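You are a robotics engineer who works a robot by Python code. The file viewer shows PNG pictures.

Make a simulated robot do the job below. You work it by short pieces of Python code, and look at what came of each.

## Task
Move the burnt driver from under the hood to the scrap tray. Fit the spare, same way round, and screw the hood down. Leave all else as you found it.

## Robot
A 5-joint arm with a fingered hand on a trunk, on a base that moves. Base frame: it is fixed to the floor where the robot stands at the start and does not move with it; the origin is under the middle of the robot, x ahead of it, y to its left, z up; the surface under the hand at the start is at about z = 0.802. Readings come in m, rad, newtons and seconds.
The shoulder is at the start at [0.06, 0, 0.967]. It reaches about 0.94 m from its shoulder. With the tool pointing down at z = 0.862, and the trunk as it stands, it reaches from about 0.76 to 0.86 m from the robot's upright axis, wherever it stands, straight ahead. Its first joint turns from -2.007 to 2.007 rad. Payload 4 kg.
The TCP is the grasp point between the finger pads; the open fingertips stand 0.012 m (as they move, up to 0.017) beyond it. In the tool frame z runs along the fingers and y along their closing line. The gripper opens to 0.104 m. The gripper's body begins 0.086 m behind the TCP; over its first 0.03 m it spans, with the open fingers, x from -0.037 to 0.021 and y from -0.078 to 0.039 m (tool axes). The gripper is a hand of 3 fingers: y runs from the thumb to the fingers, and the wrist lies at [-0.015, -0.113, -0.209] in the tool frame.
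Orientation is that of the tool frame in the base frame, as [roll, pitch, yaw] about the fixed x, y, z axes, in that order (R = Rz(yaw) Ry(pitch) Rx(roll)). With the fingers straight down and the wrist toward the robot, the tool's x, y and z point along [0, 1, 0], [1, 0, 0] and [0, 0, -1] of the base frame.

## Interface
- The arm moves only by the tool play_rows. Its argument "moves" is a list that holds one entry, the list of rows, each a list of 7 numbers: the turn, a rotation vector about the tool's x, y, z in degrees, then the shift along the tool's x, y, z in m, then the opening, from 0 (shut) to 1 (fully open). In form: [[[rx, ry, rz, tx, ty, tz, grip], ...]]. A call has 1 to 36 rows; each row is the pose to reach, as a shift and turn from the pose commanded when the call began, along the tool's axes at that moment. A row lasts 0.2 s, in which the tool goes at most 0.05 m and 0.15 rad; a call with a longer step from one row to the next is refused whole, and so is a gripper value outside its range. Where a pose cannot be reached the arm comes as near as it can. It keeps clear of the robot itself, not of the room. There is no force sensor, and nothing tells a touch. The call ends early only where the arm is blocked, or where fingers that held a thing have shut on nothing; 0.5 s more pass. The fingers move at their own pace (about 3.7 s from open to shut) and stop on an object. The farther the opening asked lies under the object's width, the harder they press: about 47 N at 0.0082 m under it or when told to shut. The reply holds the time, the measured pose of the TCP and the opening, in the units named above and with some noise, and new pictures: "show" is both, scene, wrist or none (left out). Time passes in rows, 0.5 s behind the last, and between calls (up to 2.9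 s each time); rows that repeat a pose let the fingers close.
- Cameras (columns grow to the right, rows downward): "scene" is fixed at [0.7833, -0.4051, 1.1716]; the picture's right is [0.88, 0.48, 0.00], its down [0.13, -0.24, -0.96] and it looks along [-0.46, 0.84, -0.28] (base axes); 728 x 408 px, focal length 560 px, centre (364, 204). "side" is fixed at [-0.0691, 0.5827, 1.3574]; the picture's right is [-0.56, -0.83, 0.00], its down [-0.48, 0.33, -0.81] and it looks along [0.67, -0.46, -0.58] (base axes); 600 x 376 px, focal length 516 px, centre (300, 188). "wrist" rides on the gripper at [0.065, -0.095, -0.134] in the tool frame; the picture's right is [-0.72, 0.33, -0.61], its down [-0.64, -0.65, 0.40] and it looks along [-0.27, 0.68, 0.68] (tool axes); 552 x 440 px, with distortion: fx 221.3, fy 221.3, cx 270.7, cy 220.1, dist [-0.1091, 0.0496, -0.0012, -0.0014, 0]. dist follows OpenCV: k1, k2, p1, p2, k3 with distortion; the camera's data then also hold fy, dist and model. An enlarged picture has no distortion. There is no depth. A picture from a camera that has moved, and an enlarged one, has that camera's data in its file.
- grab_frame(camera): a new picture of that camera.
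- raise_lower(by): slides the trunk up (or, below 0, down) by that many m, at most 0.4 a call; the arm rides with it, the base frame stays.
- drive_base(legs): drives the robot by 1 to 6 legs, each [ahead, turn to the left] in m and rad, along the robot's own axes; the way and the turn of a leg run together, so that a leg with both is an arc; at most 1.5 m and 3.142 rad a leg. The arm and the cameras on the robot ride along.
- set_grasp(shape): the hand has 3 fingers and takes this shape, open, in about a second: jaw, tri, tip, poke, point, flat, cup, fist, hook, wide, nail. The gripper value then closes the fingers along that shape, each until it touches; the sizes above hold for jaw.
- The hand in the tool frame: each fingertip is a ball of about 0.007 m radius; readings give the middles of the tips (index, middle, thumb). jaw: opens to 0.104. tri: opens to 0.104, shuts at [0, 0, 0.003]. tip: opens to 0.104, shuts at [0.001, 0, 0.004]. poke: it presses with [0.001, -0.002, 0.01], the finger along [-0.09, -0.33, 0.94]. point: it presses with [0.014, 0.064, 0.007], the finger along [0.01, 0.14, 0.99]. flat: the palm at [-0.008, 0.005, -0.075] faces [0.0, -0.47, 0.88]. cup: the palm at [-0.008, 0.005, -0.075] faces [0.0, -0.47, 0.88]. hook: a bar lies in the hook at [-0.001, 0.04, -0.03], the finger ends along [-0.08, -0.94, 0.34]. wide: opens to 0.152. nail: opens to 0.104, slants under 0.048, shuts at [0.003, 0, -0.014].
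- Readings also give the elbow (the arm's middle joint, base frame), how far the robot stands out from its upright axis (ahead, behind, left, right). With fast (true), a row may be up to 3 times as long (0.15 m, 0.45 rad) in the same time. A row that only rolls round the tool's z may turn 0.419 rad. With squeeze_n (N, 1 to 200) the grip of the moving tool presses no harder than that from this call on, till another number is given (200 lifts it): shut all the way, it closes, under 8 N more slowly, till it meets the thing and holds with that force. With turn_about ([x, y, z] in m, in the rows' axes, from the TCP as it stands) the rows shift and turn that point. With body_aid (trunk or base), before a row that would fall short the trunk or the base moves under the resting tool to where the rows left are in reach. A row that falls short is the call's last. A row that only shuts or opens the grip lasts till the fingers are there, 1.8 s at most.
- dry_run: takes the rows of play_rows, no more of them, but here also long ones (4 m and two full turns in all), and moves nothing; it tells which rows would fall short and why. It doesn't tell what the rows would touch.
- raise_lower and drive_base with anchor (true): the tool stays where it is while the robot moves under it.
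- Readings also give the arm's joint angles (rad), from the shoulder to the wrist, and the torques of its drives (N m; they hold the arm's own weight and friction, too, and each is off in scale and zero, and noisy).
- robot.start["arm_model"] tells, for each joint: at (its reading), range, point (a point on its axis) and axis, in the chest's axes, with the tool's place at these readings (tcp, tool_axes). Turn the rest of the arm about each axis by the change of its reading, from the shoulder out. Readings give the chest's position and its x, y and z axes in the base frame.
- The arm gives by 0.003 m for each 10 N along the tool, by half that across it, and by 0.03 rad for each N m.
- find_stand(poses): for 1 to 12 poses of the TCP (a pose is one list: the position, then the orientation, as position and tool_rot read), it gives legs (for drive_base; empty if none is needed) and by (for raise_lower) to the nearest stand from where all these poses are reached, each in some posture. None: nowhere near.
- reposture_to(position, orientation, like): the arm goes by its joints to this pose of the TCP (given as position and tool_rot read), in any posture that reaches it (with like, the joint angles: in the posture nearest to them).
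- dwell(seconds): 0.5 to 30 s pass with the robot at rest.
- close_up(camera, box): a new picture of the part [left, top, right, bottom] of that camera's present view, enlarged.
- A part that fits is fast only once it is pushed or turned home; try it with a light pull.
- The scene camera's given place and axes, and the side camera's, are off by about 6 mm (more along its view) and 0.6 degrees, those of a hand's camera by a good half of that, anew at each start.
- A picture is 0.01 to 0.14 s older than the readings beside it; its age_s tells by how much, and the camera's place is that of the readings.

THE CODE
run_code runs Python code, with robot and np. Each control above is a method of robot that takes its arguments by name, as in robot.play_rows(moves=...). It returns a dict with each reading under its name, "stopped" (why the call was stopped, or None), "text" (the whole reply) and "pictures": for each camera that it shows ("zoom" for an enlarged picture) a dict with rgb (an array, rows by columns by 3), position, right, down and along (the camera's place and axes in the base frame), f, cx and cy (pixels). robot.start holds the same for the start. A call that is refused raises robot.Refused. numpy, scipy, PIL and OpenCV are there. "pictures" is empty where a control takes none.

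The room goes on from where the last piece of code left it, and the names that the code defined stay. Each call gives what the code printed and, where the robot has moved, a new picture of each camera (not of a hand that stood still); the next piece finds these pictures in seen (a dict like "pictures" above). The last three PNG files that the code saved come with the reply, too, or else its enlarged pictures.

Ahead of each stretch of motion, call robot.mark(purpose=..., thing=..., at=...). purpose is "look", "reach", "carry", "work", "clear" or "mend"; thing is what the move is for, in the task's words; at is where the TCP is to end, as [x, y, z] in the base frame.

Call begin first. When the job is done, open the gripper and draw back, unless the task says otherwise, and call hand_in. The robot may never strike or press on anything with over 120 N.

Request:
begin()

```text
The code runs in /workdir/runs/start0.
time: 0.0
position: [0.5646, 0.0162, 0.9541]
tool_rot: [-3.141, -0.002, 1.57]
opening: 0.1036
shape: jaw
fingertips: [[0.006, 0.058, 0.003], [-0.0106, 0.0594, 0.0041], [0.0002, -0.0585, 0.0022]]
joint angles: [-0.002, 0.075, 0.0, 2.004, 0.0, 0.417, 0.002]
joint torques: [-0.53, -10.12, -0.21, -7.39, 0.14, -0.54, 0.13]
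elbow: [0.1239, -0.0013, 1.3033]
trunk travel left (down, up): [-0.48, 0.51]
robot x, y, heading: [0.0027, -0.0018, 0.006]
stands out: [0.64, 0.286, 0.326, 0.326]
chest position: [0.0004, 0.0001, 0.9678]
chest axes: [[1.0, 0.0, 0.0], [0.0, 1.0, -0.0001], [0.0, 0.0001, 1.0]]
at 0 s; pictures: scene, wrist, side
```

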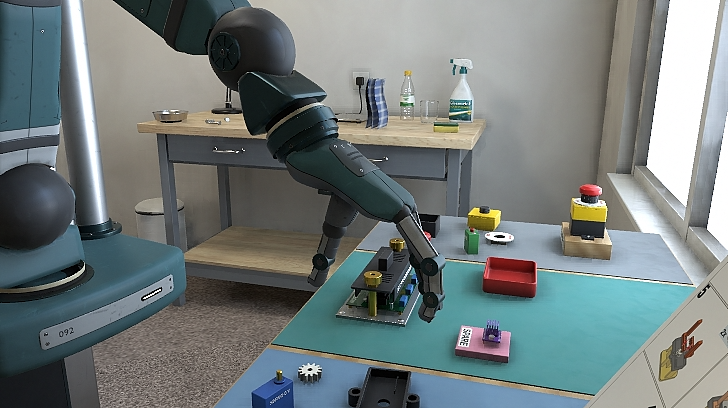

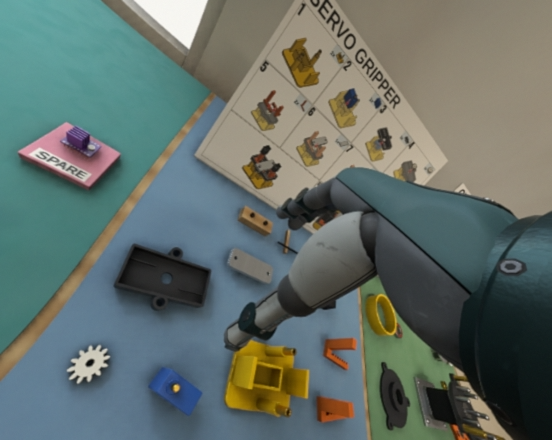

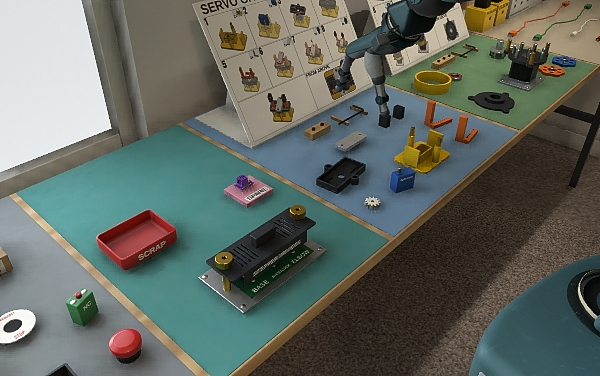

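```python
import json
print({k:(v if k not in('pictures','text') else None) for k,v in robot.start.items()})
from PIL import Image
def save(p,name): Image.fromarray(np.asarray(p['rgb']).astype(np.uint8)).save(name)
def zoom(cam,box,name=None):
    r=robot.close_up(camera=cam,box=box); p=r['pictures']['zoom']
    if name: save(p,name)
    return p
z1=zoom('side',[185,190,345,320],'a.png')
z2=zoom('scene',[320,225,450,335],'b.png')
z3=zoom('scene',[445,305,525,370],'c.png')
print({k:v for k,v in z1.items() if k!='rgb'},z1['rgb'].shape)
for c,p in robot.start['pictures'].items(): print(c,{k:v for k,v in p.items() if k!='rgb'})
```

```text
{'stopped': None, 'text': None, 'time': 0.0, 'position': [0.5646, 0.0162, 0.9541], 'tool_rot': [-3.141, -0.002, 1.57], 'opening': 0.1036, 'shape': 'jaw', 'fingertips': [[0.006, 0.058, 0.003], [-0.0106, 0.0594, 0.0041], [0.0002, -0.0585, 0.0022]], 'joint angles': [-0.002, 0.075, 0.0, 2.004, 0.0, 0.417, 0.002], 'joint torques': [-0.53, -10.12, -0.21, -7.39, 0.14, -0.54, 0.13], 'elbow': [0.1239, -0.0013, 1.3033], 'trunk travel left (down, up)': [-0.48, 0.51], 'robot x, y, heading': [0.0027, -0.0018, 0.006], 'stands out': [0.64, 0.286, 0.326, 0.326], 'chest position': [0.0004, 0.0001, 0.9678], 'chest axes': [[1.0, 0.0, 0.0], [0.0, 1.0, -0.0001], [0.0, 0.0001, 1.0]], 'pictures': None, 'arm_model': {'at': [-0.00192, 0.07487, 0.0, 2.00416, 0.0, 0.41678, 0.00175], 'range': [[-1.95477, 1.95477], [-0.31416, 2.70526], [0.0, 0.0], [0.03491, 2.56563], [0.0, 0.0], [-2.00713, 2.00713], [-3.00197, 3.00197]], 'point': [[0.06, -0.0001, -0.0999], [0.06, -0.0001, 0.0001], [0.0676, -0.0001, 0.1016], [0.1226, 0.0, 0.3357], [0.2399, 0.0003, 0.3131], [0.4506, 0.0007, 0.1958], [0.4927, 0.0008, 0.1399]], 'axis': [[0.0, 0.0001, -1.0], [-0.002, 1.0, 0.0001], [0.0, 0.0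, 0.0], [-0.002, 1.0, 0.0001], [0.0, 0.0, 0.0], [-0.002, 1.0, 0.0001], [0.6018, 0.0013, -0.7986]], 'slides': [False, False, False, False, False, False, False], 'tcp': [0.5641, 0.0161, -0.0134], 'tool_axes': [[-0.0007, 1.0, 0.0011], [1.0, 0.0007, 0.0], [0.0, 0.0011, -1.0]]}}
{'position': array([-0.0691,  0.5827,  1.3574]), 'right': array([-0.564 , -0.8258,  0.    ]), 'down': array([-0.4786,  0.3268, -0.8149]), 'along': array([ 0.673 , -0.4596, -0.5795]), 'f': 1494.0, 'cx': 401.2, 'cy': -5.8, 'age_s': 0.074} (376, 600, 3)
scene {'position': array([ 0.7833, -0.4051,  1.1716]), 'right': array([0.877 , 0.4805, 0.    ]), 'down': array([ 0.1326, -0.2419, -0.9612]), 'along': array([-0.4619,  0.843 , -0.2759]), 'f': 560.5, 'cx': 364.0, 'cy': 204.0, 'age_s': 0.085}
wrist {'position': array([0.4682, 0.0809, 1.0871]), 'right': array([ 0.3268, -0.7203,  0.6119]), 'down': array([-0.6521, -0.6404, -0.4056]), 'along': array([ 0.684 , -0.2665, -0.679 ]), 'f': 221.3, 'cx': 270.7, 'cy': 220.1, 'fy': 221.3, 'dist': array([-0.1091,  0.0496, -0.0012, -0.0014,  0.    ]), 'model': 'radial', 'age_s': 0.027}
side {'position': array([-0.0691,  0.5827,  1.3574]), 'right': array([-0.564 , -0.8258,  0.    ]), 'down': array([-0.4786,  0.3268, -0.8149]), 'along': array([ 0.673 , -0.4596, -0.5795]), 'f': 516.5, 'cx': 300.0, 'cy': 188.0, 'age_s': 0.074}
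at 0 s; pictures: a.png, b.png, c.png
```

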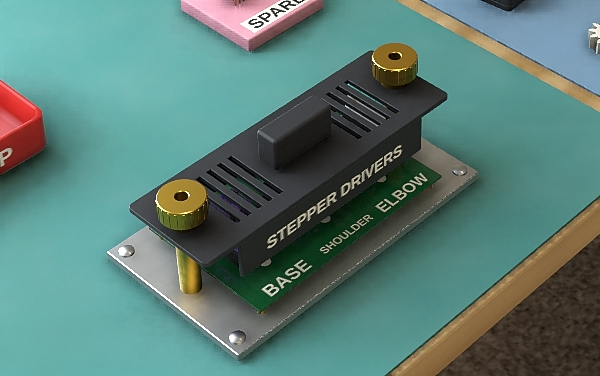

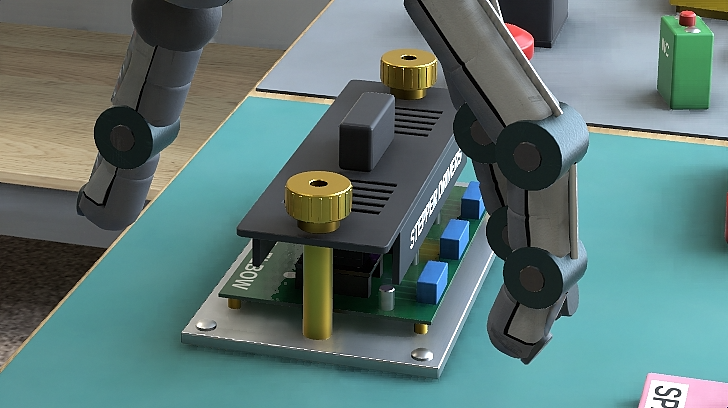

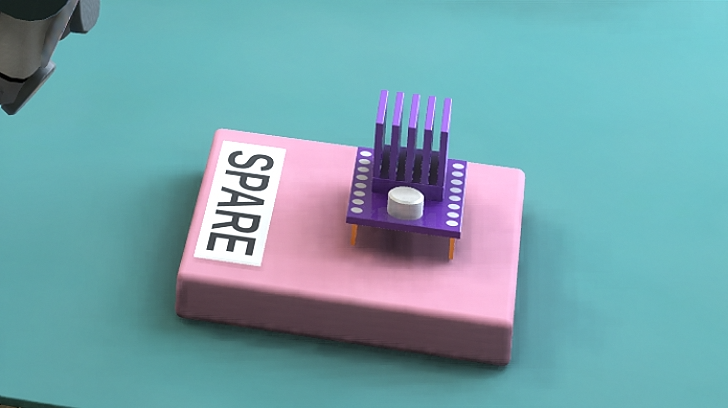

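```python
za=zoom('side',[195,235,275,315],'a.png')
zb=zoom('scene',[335,260,415,330],'b.png')
zc=zoom('side',[215,165,285,215],'c.png')
for z in (za,zb,zc): print(z['f'],z['cx'],z['cy'])
print(robot.start['text'])
```

```text
2427.7 605.5 -220.9
3266.8 299.9 -326.4
3884.3 676.0 173.0
time: 0.0
position: [0.5646, 0.0162, 0.9541]
tool_rot: [-3.141, -0.002, 1.57]
opening: 0.1036
shape: jaw
fingertips: [[0.006, 0.058, 0.003], [-0.0106, 0.0594, 0.0041], [0.0002, -0.0585, 0.0022]]
joint angles: [-0.002, 0.075, 0.0, 2.004, 0.0, 0.417, 0.002]
joint torques: [-0.53, -10.12, -0.21, -7.39, 0.14, -0.54, 0.13]
elbow: [0.1239, -0.0013, 1.3033]
trunk travel left (down, up): [-0.48, 0.51]
robot x, y, heading: [0.0027, -0.0018, 0.006]
stands out: [0.64, 0.286, 0.326, 0.326]
chest position: [0.0004, 0.0001, 0.9678]
chest axes: [[1.0, 0.0, 0.0], [0.0, 1.0, -0.0001], [0.0, 0.0001, 1.0]]
at 0 s; pictures: a.png, b.png, c.png
```

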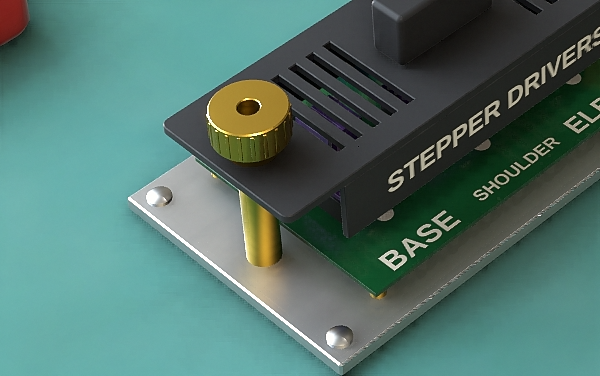

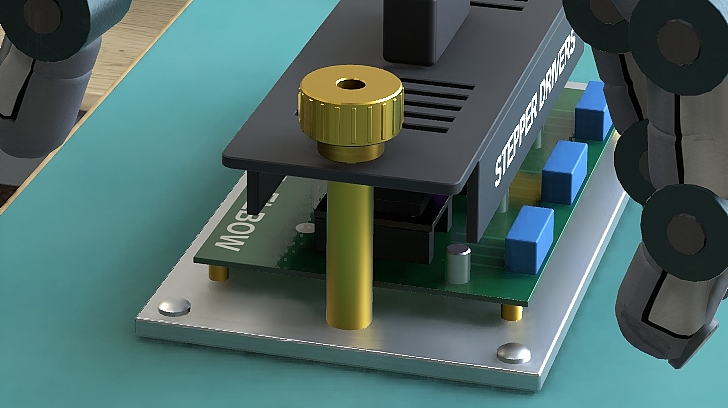

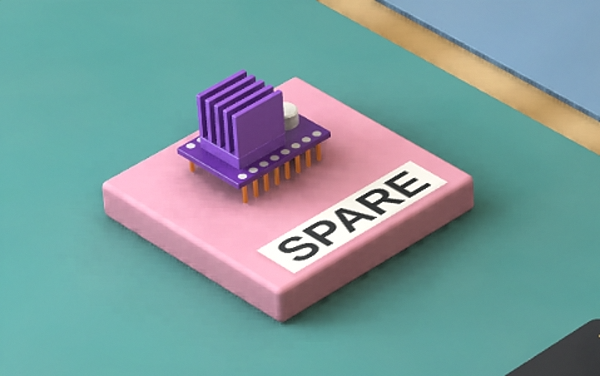

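```python
import cv2
from scipy.spatial.transform import Rotation as Rot
np.set_printoptions(precision=4,suppress=True,linewidth=160)
def ray(p,uv):
    u,v=uv
    if 'dist' in p and p['dist'] is not None:
        K=np.array([[p['f'],0,p['cx']],[0,p.get('fy',p['f']),p['cy']],[0,0,1]])
        x,y=cv2.undistortPoints(np.array([[[u,v]]],float),K,np.array(p['dist']))[0,0]
    else: x,y=(u-p['cx'])/p['f'],(v-p['cy'])/p['f']
    d=x*np.array(p['right'])+y*np.array(p['down'])+np.array(p['along'])
    return np.array(p['position'],float),d/np.linalg.norm(d)
def tri(*obs):
    A=np.zeros((3,3));b=np.zeros(3);rs=[ray(p,uv) for p,uv in obs]
    for o,d in rs:
        M=np.eye(3)-np.outer(d,d);A+=M;b+=M@o
    X=np.linalg.solve(A,b)
    return X,[round(float(np.linalg.norm(np.cross(X-o,d))),4) for o,d in rs]
def onz(p,uv,z):
    o,d=ray(p,uv);return o+d*(z-o[2])/d[2]
def proj(p,X):
    d=np.array(X)-p['position'];c=np.array([d@p['right'],d@p['down'],d@p['along']]).T
    return np.stack([p['cx']+p['f']*c[...,0]/c[...,2],p['cy']+p['f']*c[...,1]/c[...,2]],-1)
pairs={'nutA(base)':((z1,(181,196)),(z2,(409,56))),
'nutB(elbow)':((z1,(395,55)),(z2,(318,183))),
'rivet near elbow':((z1,(460,171)),(z2,(206,324))),
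'hood corner near elbow':((z1,(447,94)),(z2,(237,229))),
'plate corner near elbow':((z1,(479,173)),(z2,(181,333))),
'pot':((zc,(286,109)),(z3,(405,195))),
'pad near -y':((zc,(473,177)),(z3,(178,276))),
'pad near +y':((zc,(280,293)),(z3,(217,129))),
'pad far +y':((zc,(103,183)),(z3,(524,170))),
'pad far -y':((zc,(296,77)),(z3,(513,324))),
}
for k,v in pairs.items(): print(k,*tri(*v))
S=robot.start['pictures']
for uv in [(240,369),(396,240),(520,130),(12,195),(180,124)]: print(uv,onz(S['side'],uv,0.802))
for uv in [(97,237),(149,209),(177,229),(122,262)]: print('tray',uv,onz(S['side'],uv,0.822))
```

```text
nutA(base) [0.4206 0.3727 0.8662] [0.0024, 0.0024]
nutB(elbow) [0.4527 0.2276 0.8673] [0.0025, 0.0025]
rivet near elbow [0.4128 0.2122 0.8066] [0.0023, 0.0023]
hood corner near elbow [0.4277 0.2109 0.8498] [0.0025, 0.0025]
plate corner near elbow [0.4069 0.2036 0.8052] [0.0023, 0.0023]
pot [0.6239 0.2213 0.8224] [0.0028, 0.0028]
pad near -y [0.5887 0.19   0.8105] [0.003, 0.003]
pad near +y [0.5751 0.2515 0.8101] [0.0028, 0.0028]
pad far +y [0.637  0.2654 0.8103] [0.0029, 0.0029]
pad far -y [0.6507 0.2041 0.8104] [0.0027, 0.0027]
(240, 369) [0.2974 0.4227 0.802 ]
(396, 240) [0.3675 0.0956 0.802 ]
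(520, 130) [ 0.4846 -0.3825  0.802 ]
(12, 195) [0.8535 0.5877 0.802 ]
(180, 124) [0.9329 0.2249 0.802 ]
tray (97, 237) [0.6232 0.4979 0.822 ]
tray (149, 209) [0.6462 0.4036 0.822 ]
tray (177, 229) [0.5703 0.3857 0.822 ]
tray (122, 262) [0.5452 0.4841 0.822 ]
at 0 s; pictures: none, as the robot has not moved
```

```python
AM=robot.start['arm_model']
q0=np.array(AM['at']);PT=np.array(AM['point']);AX=np.array(AM['axis']);RNG=np.array(AM['range'])
def fk(q,allp=False):
    R=np.eye(3);t=np.zeros(3);pts=[]
    for i in range(7):
        pts.append(R@PT[i]+t)
        if np.linalg.norm(AX[i])<.5: continue
        Ri=Rot.from_rotvec(AX[i]/np.linalg.norm(AX[i])*(q[i]-q0[i])).as_matrix()
        t=R@(PT[i]-Ri@PT[i])+t;R=R@Ri
    out=(R@np.array(AM['tcp'])+t,R@np.array(AM['tool_axes']).T)
    return out+(pts,) if allp else out
print(fk(q0))
print(proj(S['scene'],[0.06,0,0.967]),proj(S['scene'],[0.06,0,0.867]),proj(S['side'],[0.06,0,0.867]))
for z in (0.80,0.83,0.85):
    print(z,[onz(S['scene'],uv,z) for uv in [(183,252),(97,232),(0,330),(120,235)]])
    print('  ',[onz(S['side'],uv,z) for uv in [(471,372),(500,312),(540,280),(600,256)]])
zoom('scene',[0,0,364,408],'a.png');zoom('side',[380,100,600,376],'b.png');zoom('side',[225,205,305,265],'c.png')
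```

```text
(array([ 0.5641,  0.0161, -0.0134]), array([[-0.0007,  1.    ,  0.    ],
       [ 1.    ,  0.0007,  0.0011],
       [ 0.0011,  0.    , -1.    ]]))
[ 27.3485 206.1119] [ 39.5757 276.9582] [630.1542 307.1757]
0.8 [array([0.0221, 0.2869, 0.8   ]), array([-0.2183,  0.2855,  0.8   ]), array([ 0.0267, -0.0451,  0.8   ]), array([-0.1612,  0.2956,  0.8   ])]
   [array([0.1333, 0.1876, 0.8   ]), array([0.1752, 0.0787, 0.8   ]), array([ 0.1814, -0.0212,  0.8   ]), array([ 0.1601, -0.1447,  0.8   ])]
0.83 [array([0.0836, 0.2311, 0.83  ]), array([-0.1374,  0.2298,  0.83  ]), array([ 0.0878, -0.0742,  0.83  ]), array([-0.0849,  0.239 ,  0.83  ])]
   [array([0.1224, 0.2088, 0.83  ]), array([0.162 , 0.1058, 0.83  ]), array([0.1679, 0.0113, 0.83  ]), array([ 0.1478, -0.1055,  0.83  ])]
0.85 [array([0.1246, 0.1938, 0.85  ]), array([-0.0835,  0.1926,  0.85  ]), array([ 0.1285, -0.0936,  0.85  ]), array([-0.0341,  0.2013,  0.85  ])]
   [array([0.1151, 0.223 , 0.85  ]), array([0.1533, 0.1239, 0.85  ]), array([0.1589, 0.033 , 0.85  ]), array([ 0.1395, -0.0794,  0.85  ])]
at 0 s; pictures: a.png, b.png, c.png
```

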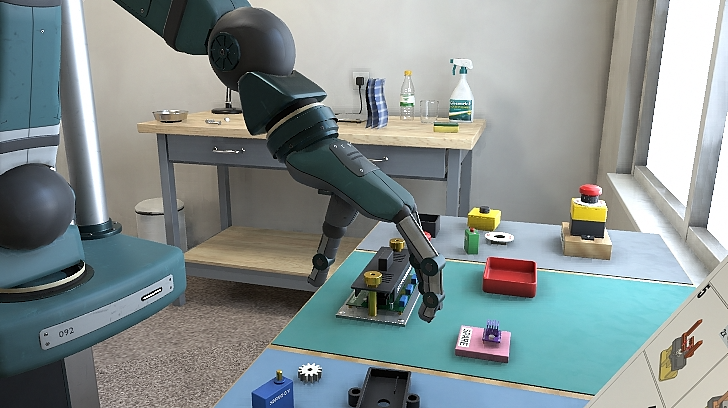

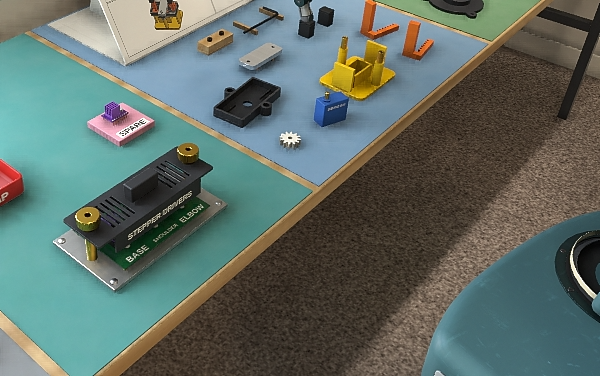

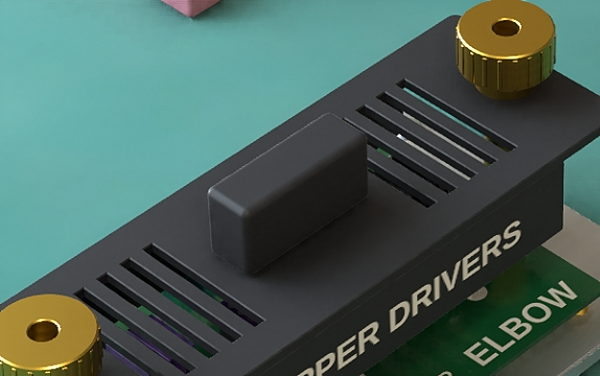

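```python
h1=zoom('scene',[290,230,460,330],'a.png');h2=zoom('side',[315,55,415,130],'b.png');h3=zoom('wrist',[200,150,400,370],'c.png')
p0=np.array(robot.start['position']);R0=Rot.from_euler('xyz',robot.start['tool_rot']).as_matrix()
tips=np.array(robot.start['fingertips'])@R0.T+p0
def overlay(p,pts,name,r=0.007,col=(255,0,0)):
    im=np.ascontiguousarray(np.asarray(p['rgb']).astype(np.uint8)).copy()
    for X in pts:
        uv=proj(p,X);d=(np.array(X)-p['position'])@p['along']
        cv2.circle(im,(int(round(uv[0]*16)),int(round(uv[1]*16))),max(int(16*r*p['f']/d),16),col,1,cv2.LINE_AA,4)
    Image.fromarray(im).save(name)
for h,n in((h1,'a.png'),(h2,'b.png'),(h3,'c.png')): overlay(h,tips,n);print(proj(h,tips),h['f'])
```

```text
[[616.3139 297.0225]
 [593.0196 334.1755]
 [148.6441 198.2894]] 2286.8
[[170.6849 172.1297]
 [203.396  163.0254]
 [394.3616 285.4819]] 2589.5
[[233.9688 123.1566]
 [255.8548 143.0761]
 [140.7068 361.1947]] 420.4
at 0 s; pictures: a.png, b.png, c.png
```

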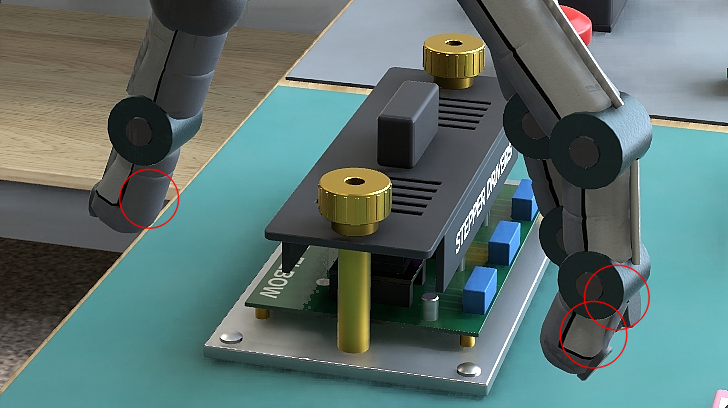

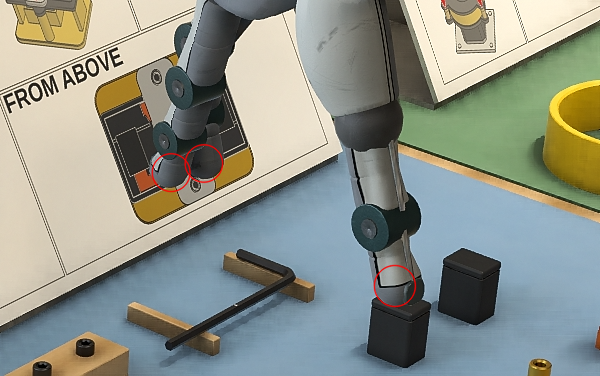

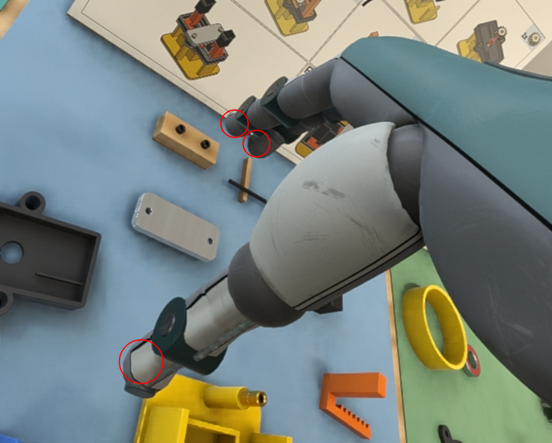

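```python
g1=zoom('scene',[245,335,375,408],'a.png');g2=zoom('side',[345,160,445,245],'b.png');g3=zoom('wrist',[50,300,220,436],'c.png')
```

```text
at 0 s; pictures: a.png, b.png, c.png
```

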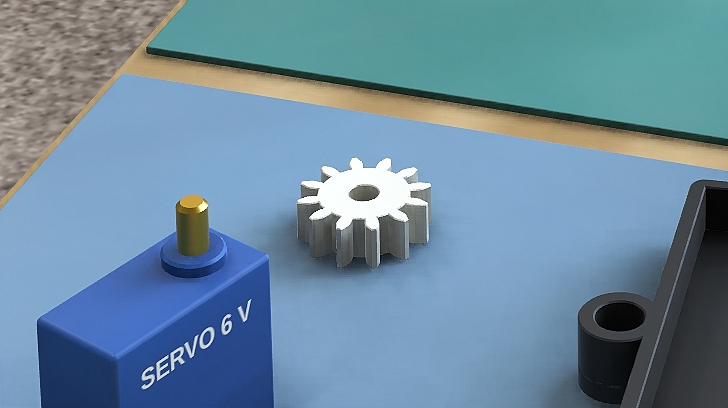

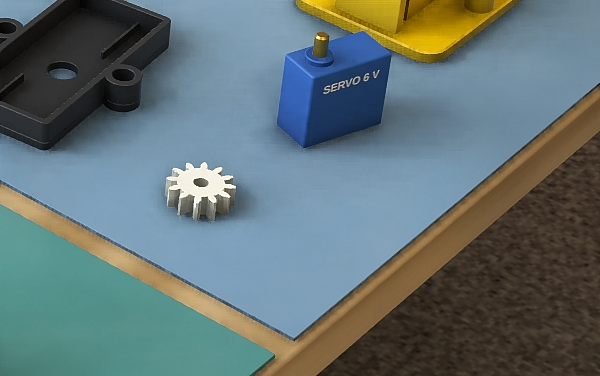

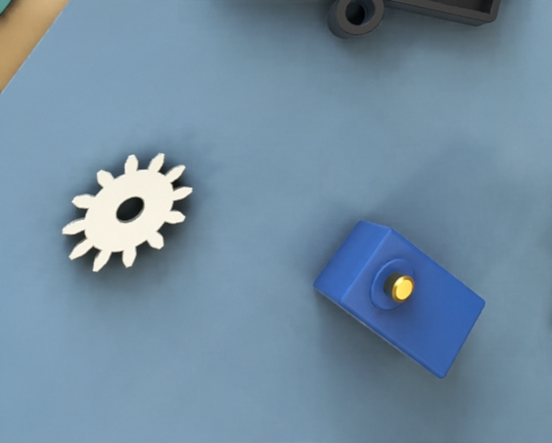

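```python
g4=zoom('scene',[420,215,560,300],'a.png');g5=zoom('side',[0,270,150,370],'b.png');g6=zoom('wrist',[10,105,130,200],'c.png')
```

```text
at 0 s; pictures: a.png, b.png, c.png
```

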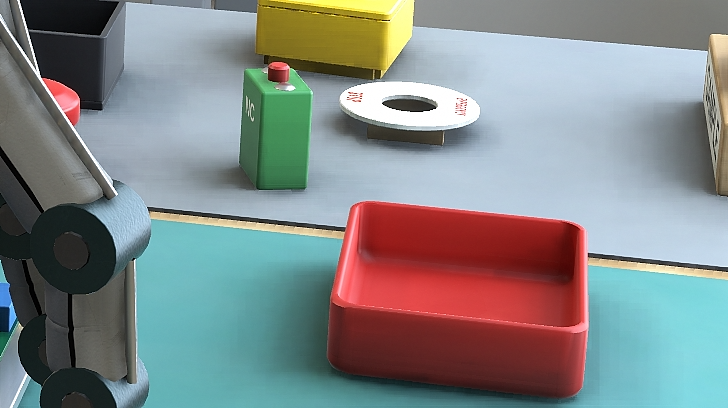

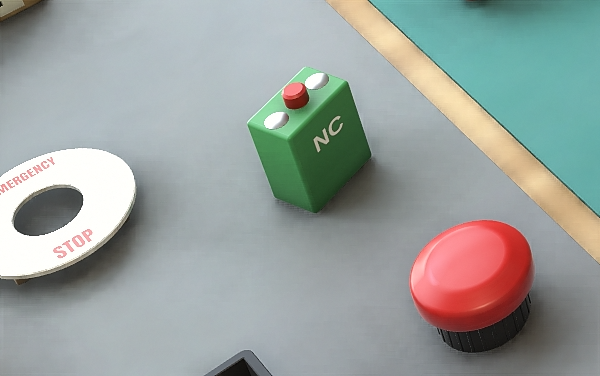

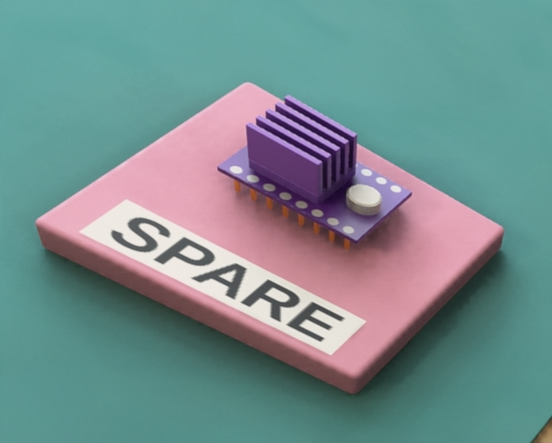

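```python
from scipy.optimize import least_squares
print(g6['along'],g3['along'],S['wrist']['along'],g6['position'],g3['position'],h3['position'])
for p in (z1,za,zc,h2,g2,g5): p['cam']='side'
for p in (z2,z3,zb,h1,g1,g4): p['cam']='scene'
for p in (h3,g3,g6): p['cam']='wrist'
for c in S: S[c]['cam']=c
CAL={c:np.zeros(6) for c in('scene','side','wrist')}
def cal(p,C=None):
    c=(C or CAL)[p['cam']];M=np.array([p['right'],p['down'],p['along']]).T
    q=dict(p);q['position']=np.array(p['position'])+M@c[:3];M2=M@Rot.from_rotvec(c[3:]).as_matrix()
    q['right'],q['down'],q['along']=M2.T;return q
def zoom(cam,box,name=None):
    p=robot.close_up(camera=cam,box=[float(b) for b in box])['pictures']['zoom'];p['cam']=cam
    if name: save(p,name)
    return p
OBS={'nutA':[(z1,(181,196)),(za,(247.5,107)),(z2,(409,56)),(h1,(454,42.5))],
'nutB':[(z1,(395,55)),(z2,(318,183)),(zb,(350.5,83.5))],
'rivNE':[(z1,(460,171)),(zb,(174,306))],
'pot':[(zc,(286,109)),(z3,(405.5,195)),(g6,(363,196))],
'gear':[(g1,(364,192)),(g2,(201,182)),(g3,(130,209))],
'shaft':[(g1,(191,201)),(g2,(322,35)),(g3,(403,289))],
'boss':[(g1,(619,316)),(g2,(123,74)),(g3,(359,10))],
'bluecorner':[(g1,(121,74)),(g2,(295,338))],
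'greencorner':[(g1,(146,47)),(g2,(275,354))],
'ncbtn':[(g4,(279,65)),(g5,(294.5,91))],
'ring':[(g4,(410,103.5)),(g5,(48,210))],
'lab1':[(zc,(257,250)),(z3,(224,140)),(g6,(128,199))],
}
# label corners: +v near, +v far, -v near, -v far
OBS['lab1']=[(zc,(294,273)),(z3,(224,140)),(g6,(80,232))]
OBS['lab2']=[(zc,(257,250)),(z3,(285,148)),(g6,(128,199))]
OBS['lab3']=[(zc,(447,181)),(z3,(193,257)),(g6,(334,354))]
OBS['lab4']=[(zc,(410,160)),(z3,(261,267)),(g6,(366,321))]
KNOWN=[(tips[2],h1,(124,204),6),(tips[1],h1,(574,340),6),(tips[0],h2,(168,169),4),(tips[1],h2,(202,161),4),(tips[2],h2,(394,283),4),
(tips[0],h3,(236,124),2),(tips[1],h3,(258,145),2),(tips[2],h3,(143,364),4)]
ZK={'bluecorner':(0.802,0.0005),'greencorner':(0.802,0.0005)}
SAMEZ=[('nutA','nutB'),('lab1','lab4'),('lab2','lab3'),('lab1','lab2')]
def ba(verbose=True):
    global CAL,PTS
    names=list(OBS);cams=list(CAL)
    X0=np.array([tri(*[(cal(p),uv) for p,uv in OBS[n]])[0] for n in names])
    def res(x,det=False):
        C={c:x[6*i:6*i+6] for i,c in enumerate(cams)};X=dict(zip(names,x[18:].reshape(-1,3)));r=[];cache={}
        def cp(p):
            if id(p) not in cache: cache[id(p)]=cal(p,C)
            return cache[id(p)]
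        for c in cams:
            s=0.55 if c=='wrist' else 1
            r+=list(C[c]/(s*np.array([.004,.004,.007,.007,.007,.007])))
        for n in names:
            for p,uv in OBS[n]:
                sg=np.hypot(1.0,p['f']*0.002) if p['cam']=='wrist' else 1.0
                e=(proj(cp(p),X[n])-uv);r+=list(e/sg)
                if det and np.linalg.norm(e/sg)>1.8: print(n,p['cam'],e)
        for Xk,p,uv,sg in KNOWN:
            e=proj(cp(p),Xk)-uv;r+=list(e/sg)
            if det and np.linalg.norm(e/sg)>1.5: print('known',p['cam'],e)
        for n,(z,sg) in ZK.items(): r.append((X[n][2]-z)/sg)
        for a,b in SAMEZ: r.append((X[a][2]-X[b][2])/0.0003)
        return np.array(r)
    s=least_squares(res,np.r_[np.concatenate([CAL[c] for c in cams]),X0.ravel()],x_scale=0.001)
    CAL={c:s.x[6*i:6*i+6] for i,c in enumerate(cams)};PTS=dict(zip(names,s.x[18:].reshape(-1,3)))
    cov=np.linalg.inv(s.jac.T@s.jac);sd=np.sqrt(np.diag(cov))[18:].reshape(-1,3)
    if verbose:
        res(s.x,True);print(CAL,s.cost)
        for n,d in zip(names,sd): print(n,PTS[n],d*1000)
ba()
d=PTS['nutA']-PTS['nutB'];print(np.linalg.norm(d),np.degrees(np.arctan2(-d[0],d[1])))
for a,b in(('lab1','lab3'),('lab2','lab4')):
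    d=PTS[a]-PTS[b];print(np.linalg.norm(d),np.degrees(np.arctan2(-d[0],d[1])))
rs=[robot.grab_frame(camera='wrist') for i in range(6)]
print(rs[0].keys());print(rs[0]['text'])
for r in rs: print(r.get('position'),r.get('tool_rot'),r.get('robot x, y, heading'),r.get('chest position'),r['pictures']['wrist']['position'],r['pictures']['wrist']['along'])
```

```text
[ 0.684  -0.2665 -0.679 ] [ 0.684  -0.2665 -0.679 ] [ 0.684  -0.2665 -0.679 ] [0.4682 0.0809 1.0871] [0.4682 0.0809 1.0871] [0.4682 0.0809 1.0871]
{'scene': array([ 0.0044,  0.0032,  0.0025,  0.0071, -0.0016, -0.0084]), 'side': array([-0.0015,  0.0005,  0.0015,  0.0003,  0.0017, -0.0003]), 'wrist': array([-0.001 , -0.0007, -0.    , -0.0013,  0.0003,  0.0008])} 9.247256520250438
nutA [0.4211 0.3744 0.8685] [1.3969 1.6739 0.686 ]
nutB [0.4536 0.2297 0.8686] [1.0957 1.2301 0.5962]
rivNE [0.4141 0.2144 0.808 ] [1.2534 1.2651 0.5579]
pot [0.6246 0.2231 0.8245] [0.8892 1.1036 0.8372]
gear [0.4596 0.067  0.8117] [0.9483 0.8323 0.4565]
shaft [ 0.4698 -0.0022  0.8506] [0.8707 0.7624 0.4397]
boss [0.5302 0.0491 0.8167] [0.78   0.7735 0.5435]
bluecorner [0.3761 0.0926 0.802 ] [1.2636 1.0233 0.3743]
greencorner [0.3736 0.1049 0.802 ] [1.2782 1.045  0.3751]
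ncbtn [0.4877 0.5563 0.8478] [1.6757 2.2784 1.2024]
ring [0.5175 0.6411 0.8125] [1.8503 2.5994 1.4504]
lab1 [0.5794 0.2474 0.8133] [0.9359 1.1788 0.7844]
lab2 [0.5918 0.2502 0.8134] [0.9363 1.187  0.7952]
lab3 [0.5904 0.1985 0.8134] [0.8554 1.0297 0.7613]
lab4 [0.6031 0.2015 0.8133] [0.8572 1.0393 0.7821]
0.14833602252822217 12.663698222803445
0.05010118662786577 12.664127291193306
0.04993319004778685 12.99401386451598
dict_keys(['stopped', 'text', 'taken', 'pictures'])
taken
None None None None [0.4682 0.0809 1.0871] [ 0.684  -0.2665 -0.679 ]
None None None None [0.4682 0.0809 1.0871] [ 0.684  -0.2665 -0.679 ]
None None None None [0.4682 0.0809 1.0871] [ 0.684  -0.2665 -0.679 ]
None None None None [0.4682 0.0809 1.0871] [ 0.684  -0.2665 -0.679 ]
None None None None [0.4682 0.0809 1.0871] [ 0.684  -0.2665 -0.679 ]
None None None None [0.4682 0.0809 1.0871] [ 0.684  -0.2665 -0.679 ]
at 0 s; pictures: none, as the robot has not moved
```

```python
TA=np.radians(12.7);U=np.array([np.cos(TA),np.sin(TA),0]);V=np.array([-np.sin(TA),np.cos(TA),0]);Z=np.array([0,0,1.])
MT=np.array([U,V,Z])
def T(X): return np.array(X)@MT.T
def W(t): return np.array(t)@MT
def ctri(*obs):
    X,e=tri(*[(cal(p),uv) for p,uv in obs]);return X,e
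def zat(cam,X,w=None,name=None):
    base=robot.grab_frame(camera=cam)['pictures'][cam] if cam=='wrist' else S[cam]
    base['cam']=cam;b=cal(base);H,Wd=base['rgb'].shape[:2]
    if cam=='wrist':
        d=np.array(X)-b['position'];c=np.array([[d@b['right'],d@b['down'],d@b['along']]])
        uv=cv2.projectPoints(c,np.zeros(3),np.zeros(3),np.array([[b['f'],0,b['cx']],[0,b['f'],b['cy']],[0,0,1]]),np.array(b['dist']))[0].ravel()
    else: uv=proj(b,X)
    w=w or Wd/6;h=w*H/Wd
    l=np.clip(uv[0]-w/2,0,Wd-w);t=np.clip(uv[1]-h/2,0,H-h)
    return zoom(cam,[l,t,l+w,t+h],name)
for n in('nutA','nutB','pot','rivNE'): print(n,T(PTS[n]))
n1=zat('scene',PTS['nutB']-[0,0,.01],60,'a.png');n2=zat('side',PTS['nutA']-[0,0,.008],55,'b.png');n3=zat('scene',[0.446,0.265,0.83],70,'c.png')
print(n1['f'],n2['f'],n3['f'])
```

```text
nutA [0.4931 0.2727 0.8685]
nutB [0.493  0.1244 0.8686]
pot [0.6584 0.0804 0.8245]
rivNE [0.4511 0.1182 0.808 ]
6800.6 5629.4 5818.8
at 0 s; pictures: a.png, b.png, c.png
```

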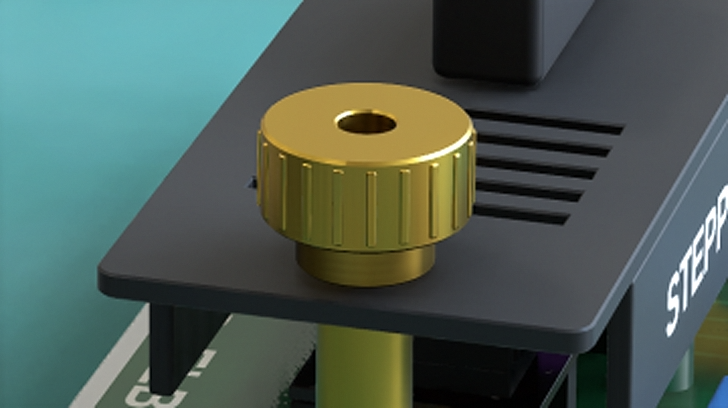

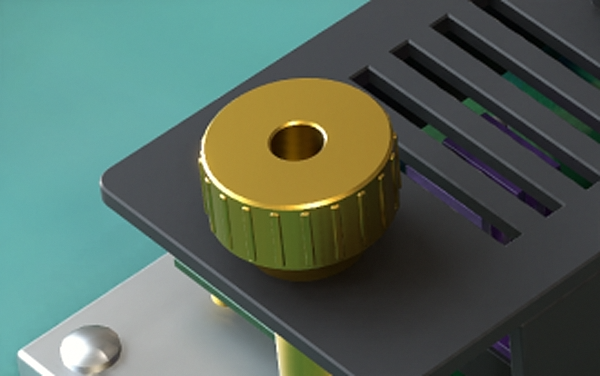

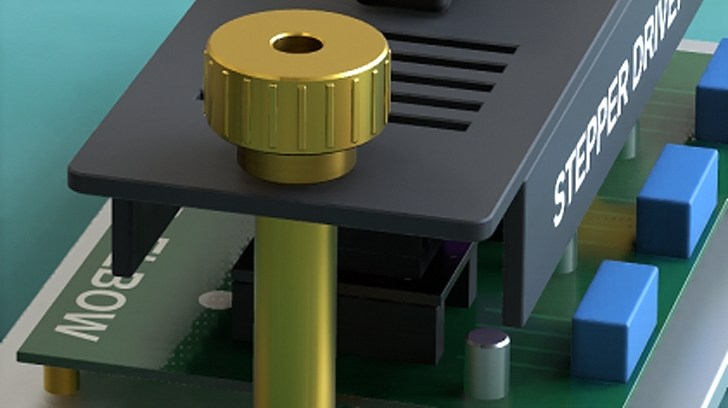

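```python
def avgzoom(cam,X,w,n=4,name=None,gamma=1):
    ps=[zat(cam,X,w) for i in range(n)];p=dict(ps[0]);p['rgb']=255*(np.mean([q['rgb'] for q in ps],0)/255)**gamma
    if name: save(p,name)
    return p
e1=avgzoom('scene',W([0.495,0.15,0.825]),50,6,'a.png',0.45)
e2=avgzoom('side',W([0.475,0.18,0.83]),70,6,'b.png',0.5)
e3=avgzoom('scene',W([0.658,0.09,0.826]),50,3,'c.png',1)
for n,uv in dict(h1=(100,265),h2=(592,335)).items(): print(n,T(onz(cal(n1),uv,0.8525)))
print(T(ctri((z1,(447,94)),(z2,(237,229)))[0]))
print('handle',T(ctri((z1,(331,105)),(z2,(340,124)))[0]),T(ctri((z1,(276,141)),(z2,(363,92)))[0]),T(ctri((z1,(257,128)),(z2,(395,95)))[0]),T(ctri((z1,(313,93)),(z2,(373,128)))[0]))
```

```text
h1 [0.4654 0.1125 0.8525]
h2 [0.523  0.1106 0.8525]
[0.4651 0.1136 0.8512]
handle [0.4868 0.1788 0.871 ] [0.4867 0.2169 0.871 ] [0.5003 0.2168 0.8713] [0.5003 0.1784 0.871 ]
at 0 s; pictures: a.png, b.png, c.png
```

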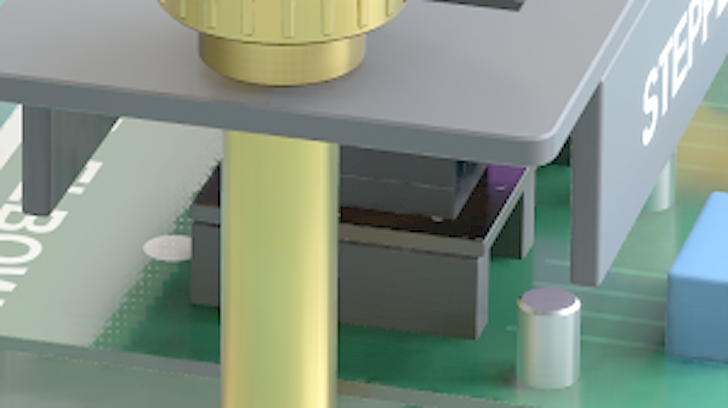

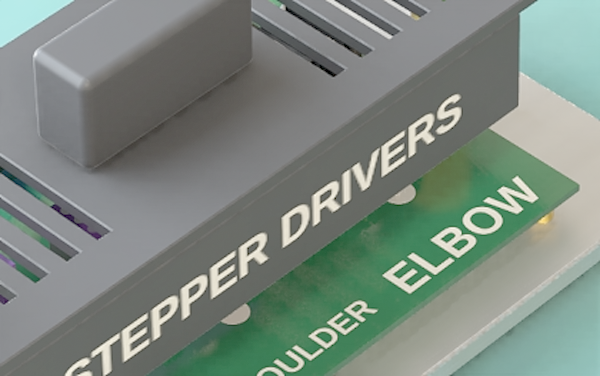

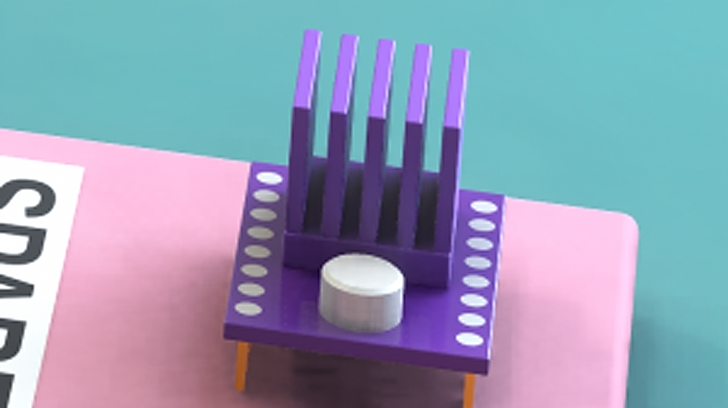

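```python
CH=np.array([0.0,0.0,0.9675]);CHR=np.eye(3)
IDX=[0,1,3,5,6]
def ik(t,gam,beta=0.,c=(0,0,0),qi=None):
    """t: table coords of tool point c; gam: yaw of closing line in table frame (deg); beta: finger side lower (deg)"""
    X=W(t);g=np.radians(gam)+TA;b=np.radians(beta)
    y=np.array([np.cos(b)*np.cos(g),np.cos(b)*np.sin(g),-np.sin(b)]);c=np.array(c)
    def f(x):
        q=np.zeros(7);q[IDX]=x;p,R=fk(q);p=CH+CHR@p;R=CHR@R
        return np.r_[p+R@c-X,0.3*(R[:,1]-y)]
    s=least_squares(f,(q0 if qi is None else qi)[IDX],xtol=1e-12,ftol=1e-12,method='lm')
    assert s.cost<1e-10,('ik',t,gam,s.cost)
    q=np.zeros(7);q[IDX]=s.x;p,R=fk(q)
    assert np.all(q>=RNG[:,0]-1e-9) and np.all(q<=RNG[:,1]+1e-9),q
    return CH+CHR@p,CHR@R,q
CMD=[CH+fk(q0)[0],Rot.from_matrix(fk(q0)[1]).as_matrix()]
LOG=[]
def mkrows(poses):
    p,R=CMD
    return [[*map(float,np.degrees(Rot.from_matrix(R.T@Ri).as_rotvec())),*map(float,R.T@(pi-p)),float(g)] for pi,Ri,g in poses]
def rep(r):
    global LAST
    LAST=r;p=np.array(r['position']);R=Rot.from_euler('xyz',r['tool_rot']).as_matrix()
    dp=T(p-CMD[0])*1000;dr=np.degrees(T(Rot.from_matrix(R@CMD[1].T).as_rotvec()))
    LOG.append((r['time'],dp,dr));ft=np.array(r['fingertips'])
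    print('t',r['time'],'stop',r['stopped'],'tcp',T(p),'err mm',dp.round(1),'deg',dr.round(2),'open',r['opening'])
    print('  tips tool',ft.tolist(),'idx',T(p+R@ft[0]),'th',T(p+R@ft[2]),'tq',r['joint torques'])
def play(poses,**kw):
    global CMD
    r=robot.play_rows(moves=[mkrows(poses)],**kw)
    CMD=[poses[-1][0].copy(),poses[-1][1].copy()]
    rep(r)
    if r['stopped']: print(r['text'])
    return r
NB=T(PTS['nutB']);NA=T(PTS['nutA'])
robot.mark(purpose='reach',thing='hood thumb nut at the ELBOW end',at=[float(x) for x in PTS['nutB']])
r=robot.set_grasp(shape='tip');rep(r);print(r['text'])
ps=[]
for g in (-30,-25,-15,0,15,30,45,55,60):
    p,R,q=ik(NB-[0,0,.005],g,4,(0.001,0,0.005));ps.append((p,R,0.35))
    print(g,q,'z',T(R[:,2]),'cam',T(p+R@[0.065,-0.095,-0.134]),'wrist',T(p+R@[-0.015,-0.113,-0.209]))
print(robot.dry_run(moves=[mkrows(ps)])['text'])
zoom('scene',[270,160,480,340],'a.png');zoom('side',[315,25,435,135],'b.png')
```

```text
t 0.9 stop None tcp [ 0.5543 -0.1083  0.9541] err mm [ 0.5 -0.  -0. ] deg [ 0.06  0.02 -0.09] open 0.0987
  tips tool [[0.0007, 0.0572, 0.0034], [-0.0091, -0.0035, -0.0417], [0.0002, -0.0585, 0.0022]] idx [ 0.6103 -0.1203  0.9507] th [ 0.4973 -0.0952  0.9519] tq [-0.4, -10.27, -0.4, -6.96, 0.12, -0.55, 0.1]
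time: 0.9
position: [0.5646, 0.0162, 0.9541]
tool_rot: [-3.141, -0.002, 1.57]
opening: 0.0987
shape: tip
fingertips: [[0.0007, 0.0572, 0.0034], [-0.0091, -0.0035, -0.0417], [0.0002, -0.0585, 0.0022]]
joint angles: [-0.002, 0.075, 0.0, 2.004, 0.0, 0.417, 0.002]
joint torques: [-0.4, -10.27, -0.4, -6.96, 0.12, -0.55, 0.1]
elbow: [0.1239, -0.0013, 1.3033]
trunk travel left (down, up): [-0.48, 0.51]
robot x, y, heading: [0.0027, -0.0018, 0.006]
stands out: [0.631, 0.286, 0.326, 0.326]
chest position: [0.0004, 0.0001, 0.9678]
chest axes: [[1.0, 0.0, 0.0], [0.0, 1.0, -0.0001], [0.0, 0.0001, 1.0]]
-30 [-0.4384  0.0531  0.      2.5199  0.     -0.2875  1.0024] z [ 0.2725  0.5794 -0.7681] cam [0.4001 0.1325 1.0177] wrist [0.3303 0.0464 1.0256]
-25 [-0.4414  0.0465  0.      2.4512  0.     -0.1291  0.8666] z [ 0.172   0.5084 -0.8438] cam [0.4082 0.1418 1.0215] wrist [0.3478 0.0512 1.0435]
-15 [-0.4503  0.0619  0.      2.3508  0.      0.0578  0.6292] z [ 0.0323  0.3712 -0.928 ] cam [0.414  0.1544 1.0226] wrist [0.373  0.0598 1.0642]
0 [-0.469   0.0911  0.      2.2602  0.      0.1928  0.311 ] z [-0.0687  0.1726 -0.9826] cam [0.4085 0.1634 1.0178] wrist [0.3948 0.0717 1.079 ]
15 [-0.4921  0.1068  0.      2.2196  0.      0.2392  0.011 ] z [-0.0689 -0.0122 -0.9975] cam [0.3945 0.1634 1.0092] wrist [0.403  0.0824 1.0848]
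30 [-0.518   0.1041  0.      2.2232  0.      0.2203 -0.285 ] z [ 0.0192 -0.171  -0.9851] cam [0.376  0.1551 0.9971] wrist [0.3993 0.091  1.0848]
45 [-0.5456  0.0814  0.      2.2772  0.      0.1246 -0.5895] z [ 0.1948 -0.2875 -0.9378] cam [0.3553 0.1388 0.9788] wrist [0.3825 0.0958 1.0776]
55 [-0.5645  0.0571  0.      2.352   0.     -0.0103 -0.8075] z [ 0.3665 -0.3309 -0.8696] cam [0.3407 0.1229 0.9598] wrist [0.3616 0.0953 1.0654]
60 [-0.5742  0.0457  0.      2.4065  0.     -0.1175 -0.9263] z [ 0.4728 -0.3386 -0.8135] cam [0.3334 0.1132 0.9463] wrist [0.3471 0.0933 1.0548]
would fall short: row 1 (row 1: the arm can't take that pose from this posture; short by 0.198 m and 0.611 rad; another posture of the arm reaches the last pose; with body_aid the robot looks for a place from which the rows are in reach)
fingertips at the last pose, as now bent (base frame): [[0.47, 0.285, 0.861], [0.435, 0.235, 0.907], [0.435, 0.174, 0.87]]
at 1 s; pictures: scene, wrist, side, a.png, b.png
```

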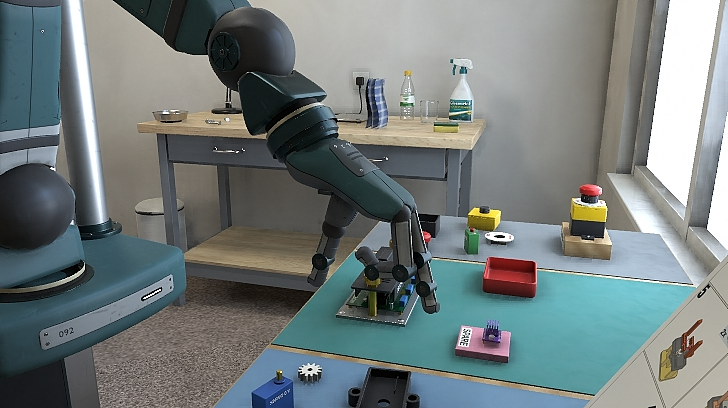

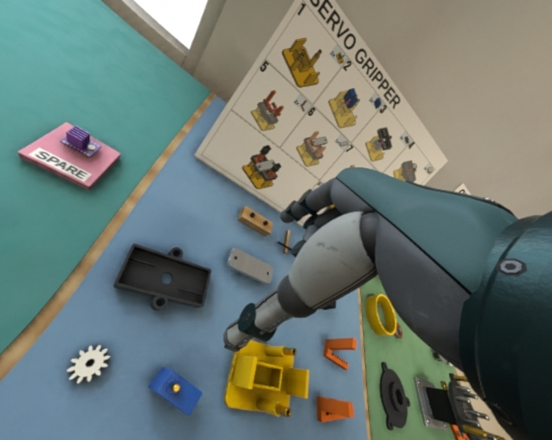

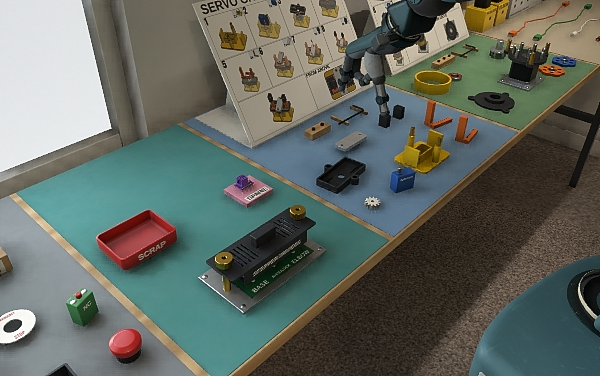

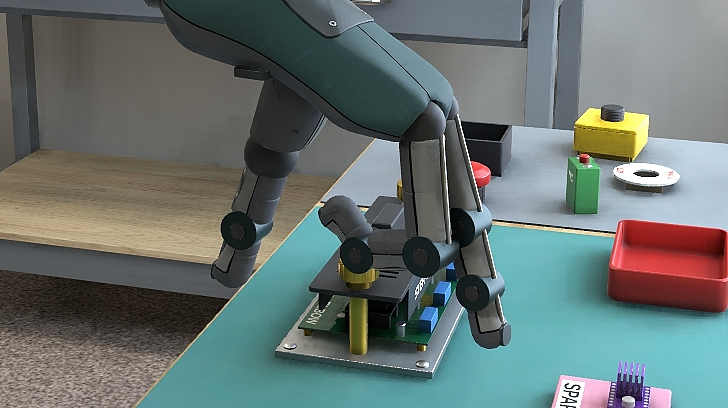

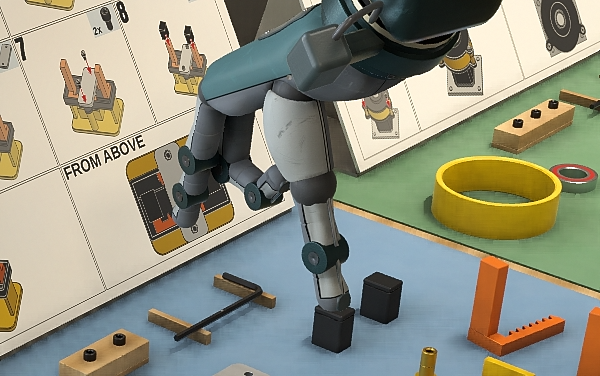

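```python
from scipy.interpolate import PchipInterpolator
C0=np.array([0.0005,0.0,0.005])
# state: u,v,z of pinch middle, gamma, beta, grip
yy=T(CMD[1][:,1]);ST=np.r_[T(CMD[0]+CMD[1]@C0),np.degrees(np.arctan2(yy[1],yy[0])),-np.degrees(np.arcsin(yy[2])),1.0]
print(ST)
def seg(a,b,n,ease=True):
    s=np.arange(1,n+1)/n
    if ease: s=0.5*s+0.5*(3*s**2-2*s**3)
    return [np.array(a,float)+(np.array(b,float)-np.array(a,float))*k for k in s]
def spline(way,ns):
    ts=np.r_[0,np.cumsum(ns)];f=PchipInterpolator(ts,np.array(way,float));return [f(t) for t in range(1,ts[-1]+1)]
def poses_of(sts):
    out=[];q=None
    for s in sts:
        p,R,q=ik(s[:3],s[3],s[4],C0,q);out.append((p,R,float(np.clip(s[5],0,1))))
    return out
def steps(ps):
    a=[(CMD[0],CMD[1],0)]+ps
    return max(np.linalg.norm(x[0]-y[0]) for x,y in zip(a,a[1:])),max(Rot.from_matrix(x[1].T@y[1]).magnitude() for x,y in zip(a,a[1:]))
def dry(sts):
    ps=poses_of(sts);t=robot.dry_run(moves=[mkrows(ps)])['text'];print(steps(ps),t);return t
def go(sts,**kw):
    global ST
    ps=poses_of(sts);t=robot.dry_run(moves=[mkrows(ps)])['text']
    if 'would fall short: row' in t: raise RuntimeError(t)
    r=play(ps,**kw);ST=np.array(sts[-1]);return r
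def mark(purpose,thing,s):
    p=ik(s[:3],s[3],s[4],C0)[0];robot.mark(purpose=purpose,thing=thing,at=[round(float(x),4) for x in p])
pre=np.r_[NB[:2],0.888,-26,4,0.38]
path=spline([ST,[0.51,0.06,0.922,-22,3,0.38],pre],[8,5])
t=dry(path+seg(pre,np.r_[pre[:3],58,4,.38],22))
if 'would fall short: row' not in t:
    mark('reach','hood thumb nut at the ELBOW end',np.r_[NB[:2],0.864,-26,4]);go(path)
    k1=zat('scene',W(pre[:3]-[0,0,.008]),110,'a.png');k2=zat('side',W(pre[:3]-[0,0,.008]),90,'b.png');k3=zat('wrist',W(pre[:3]-[0,0,.01]),130,'c.png')
```

```text
[  0.5539  -0.1078   0.9491 -12.6599  -0.       1.    ]
(np.float64(0.02605446002204634), 0.10082440243398573) every row is in reach
fingertips at the last pose, as now bent (base frame): [[0.471, 0.285, 0.885], [0.437, 0.236, 0.932], [0.433, 0.175, 0.894]]
t 4.2 stop None tcp [0.4908 0.1215 0.8912] err mm [-1.   0.1 -0.7] deg [-0.22  0.22  0.15] open 0.0375
  tips tool [[-0.0001, 0.027, 0.0036], [-0.0093, -0.0038, -0.0473], [0.0001, -0.0276, 0.0039]] idx [0.5157 0.1115 0.8862] th [0.4668 0.1356 0.89  ] tq [-1.02, -7.49, -0.26, -6.14, 0.16, -0.56, 0.14]
at 4 s; pictures: scene, wrist, side, a.png, b.png, c.png
```

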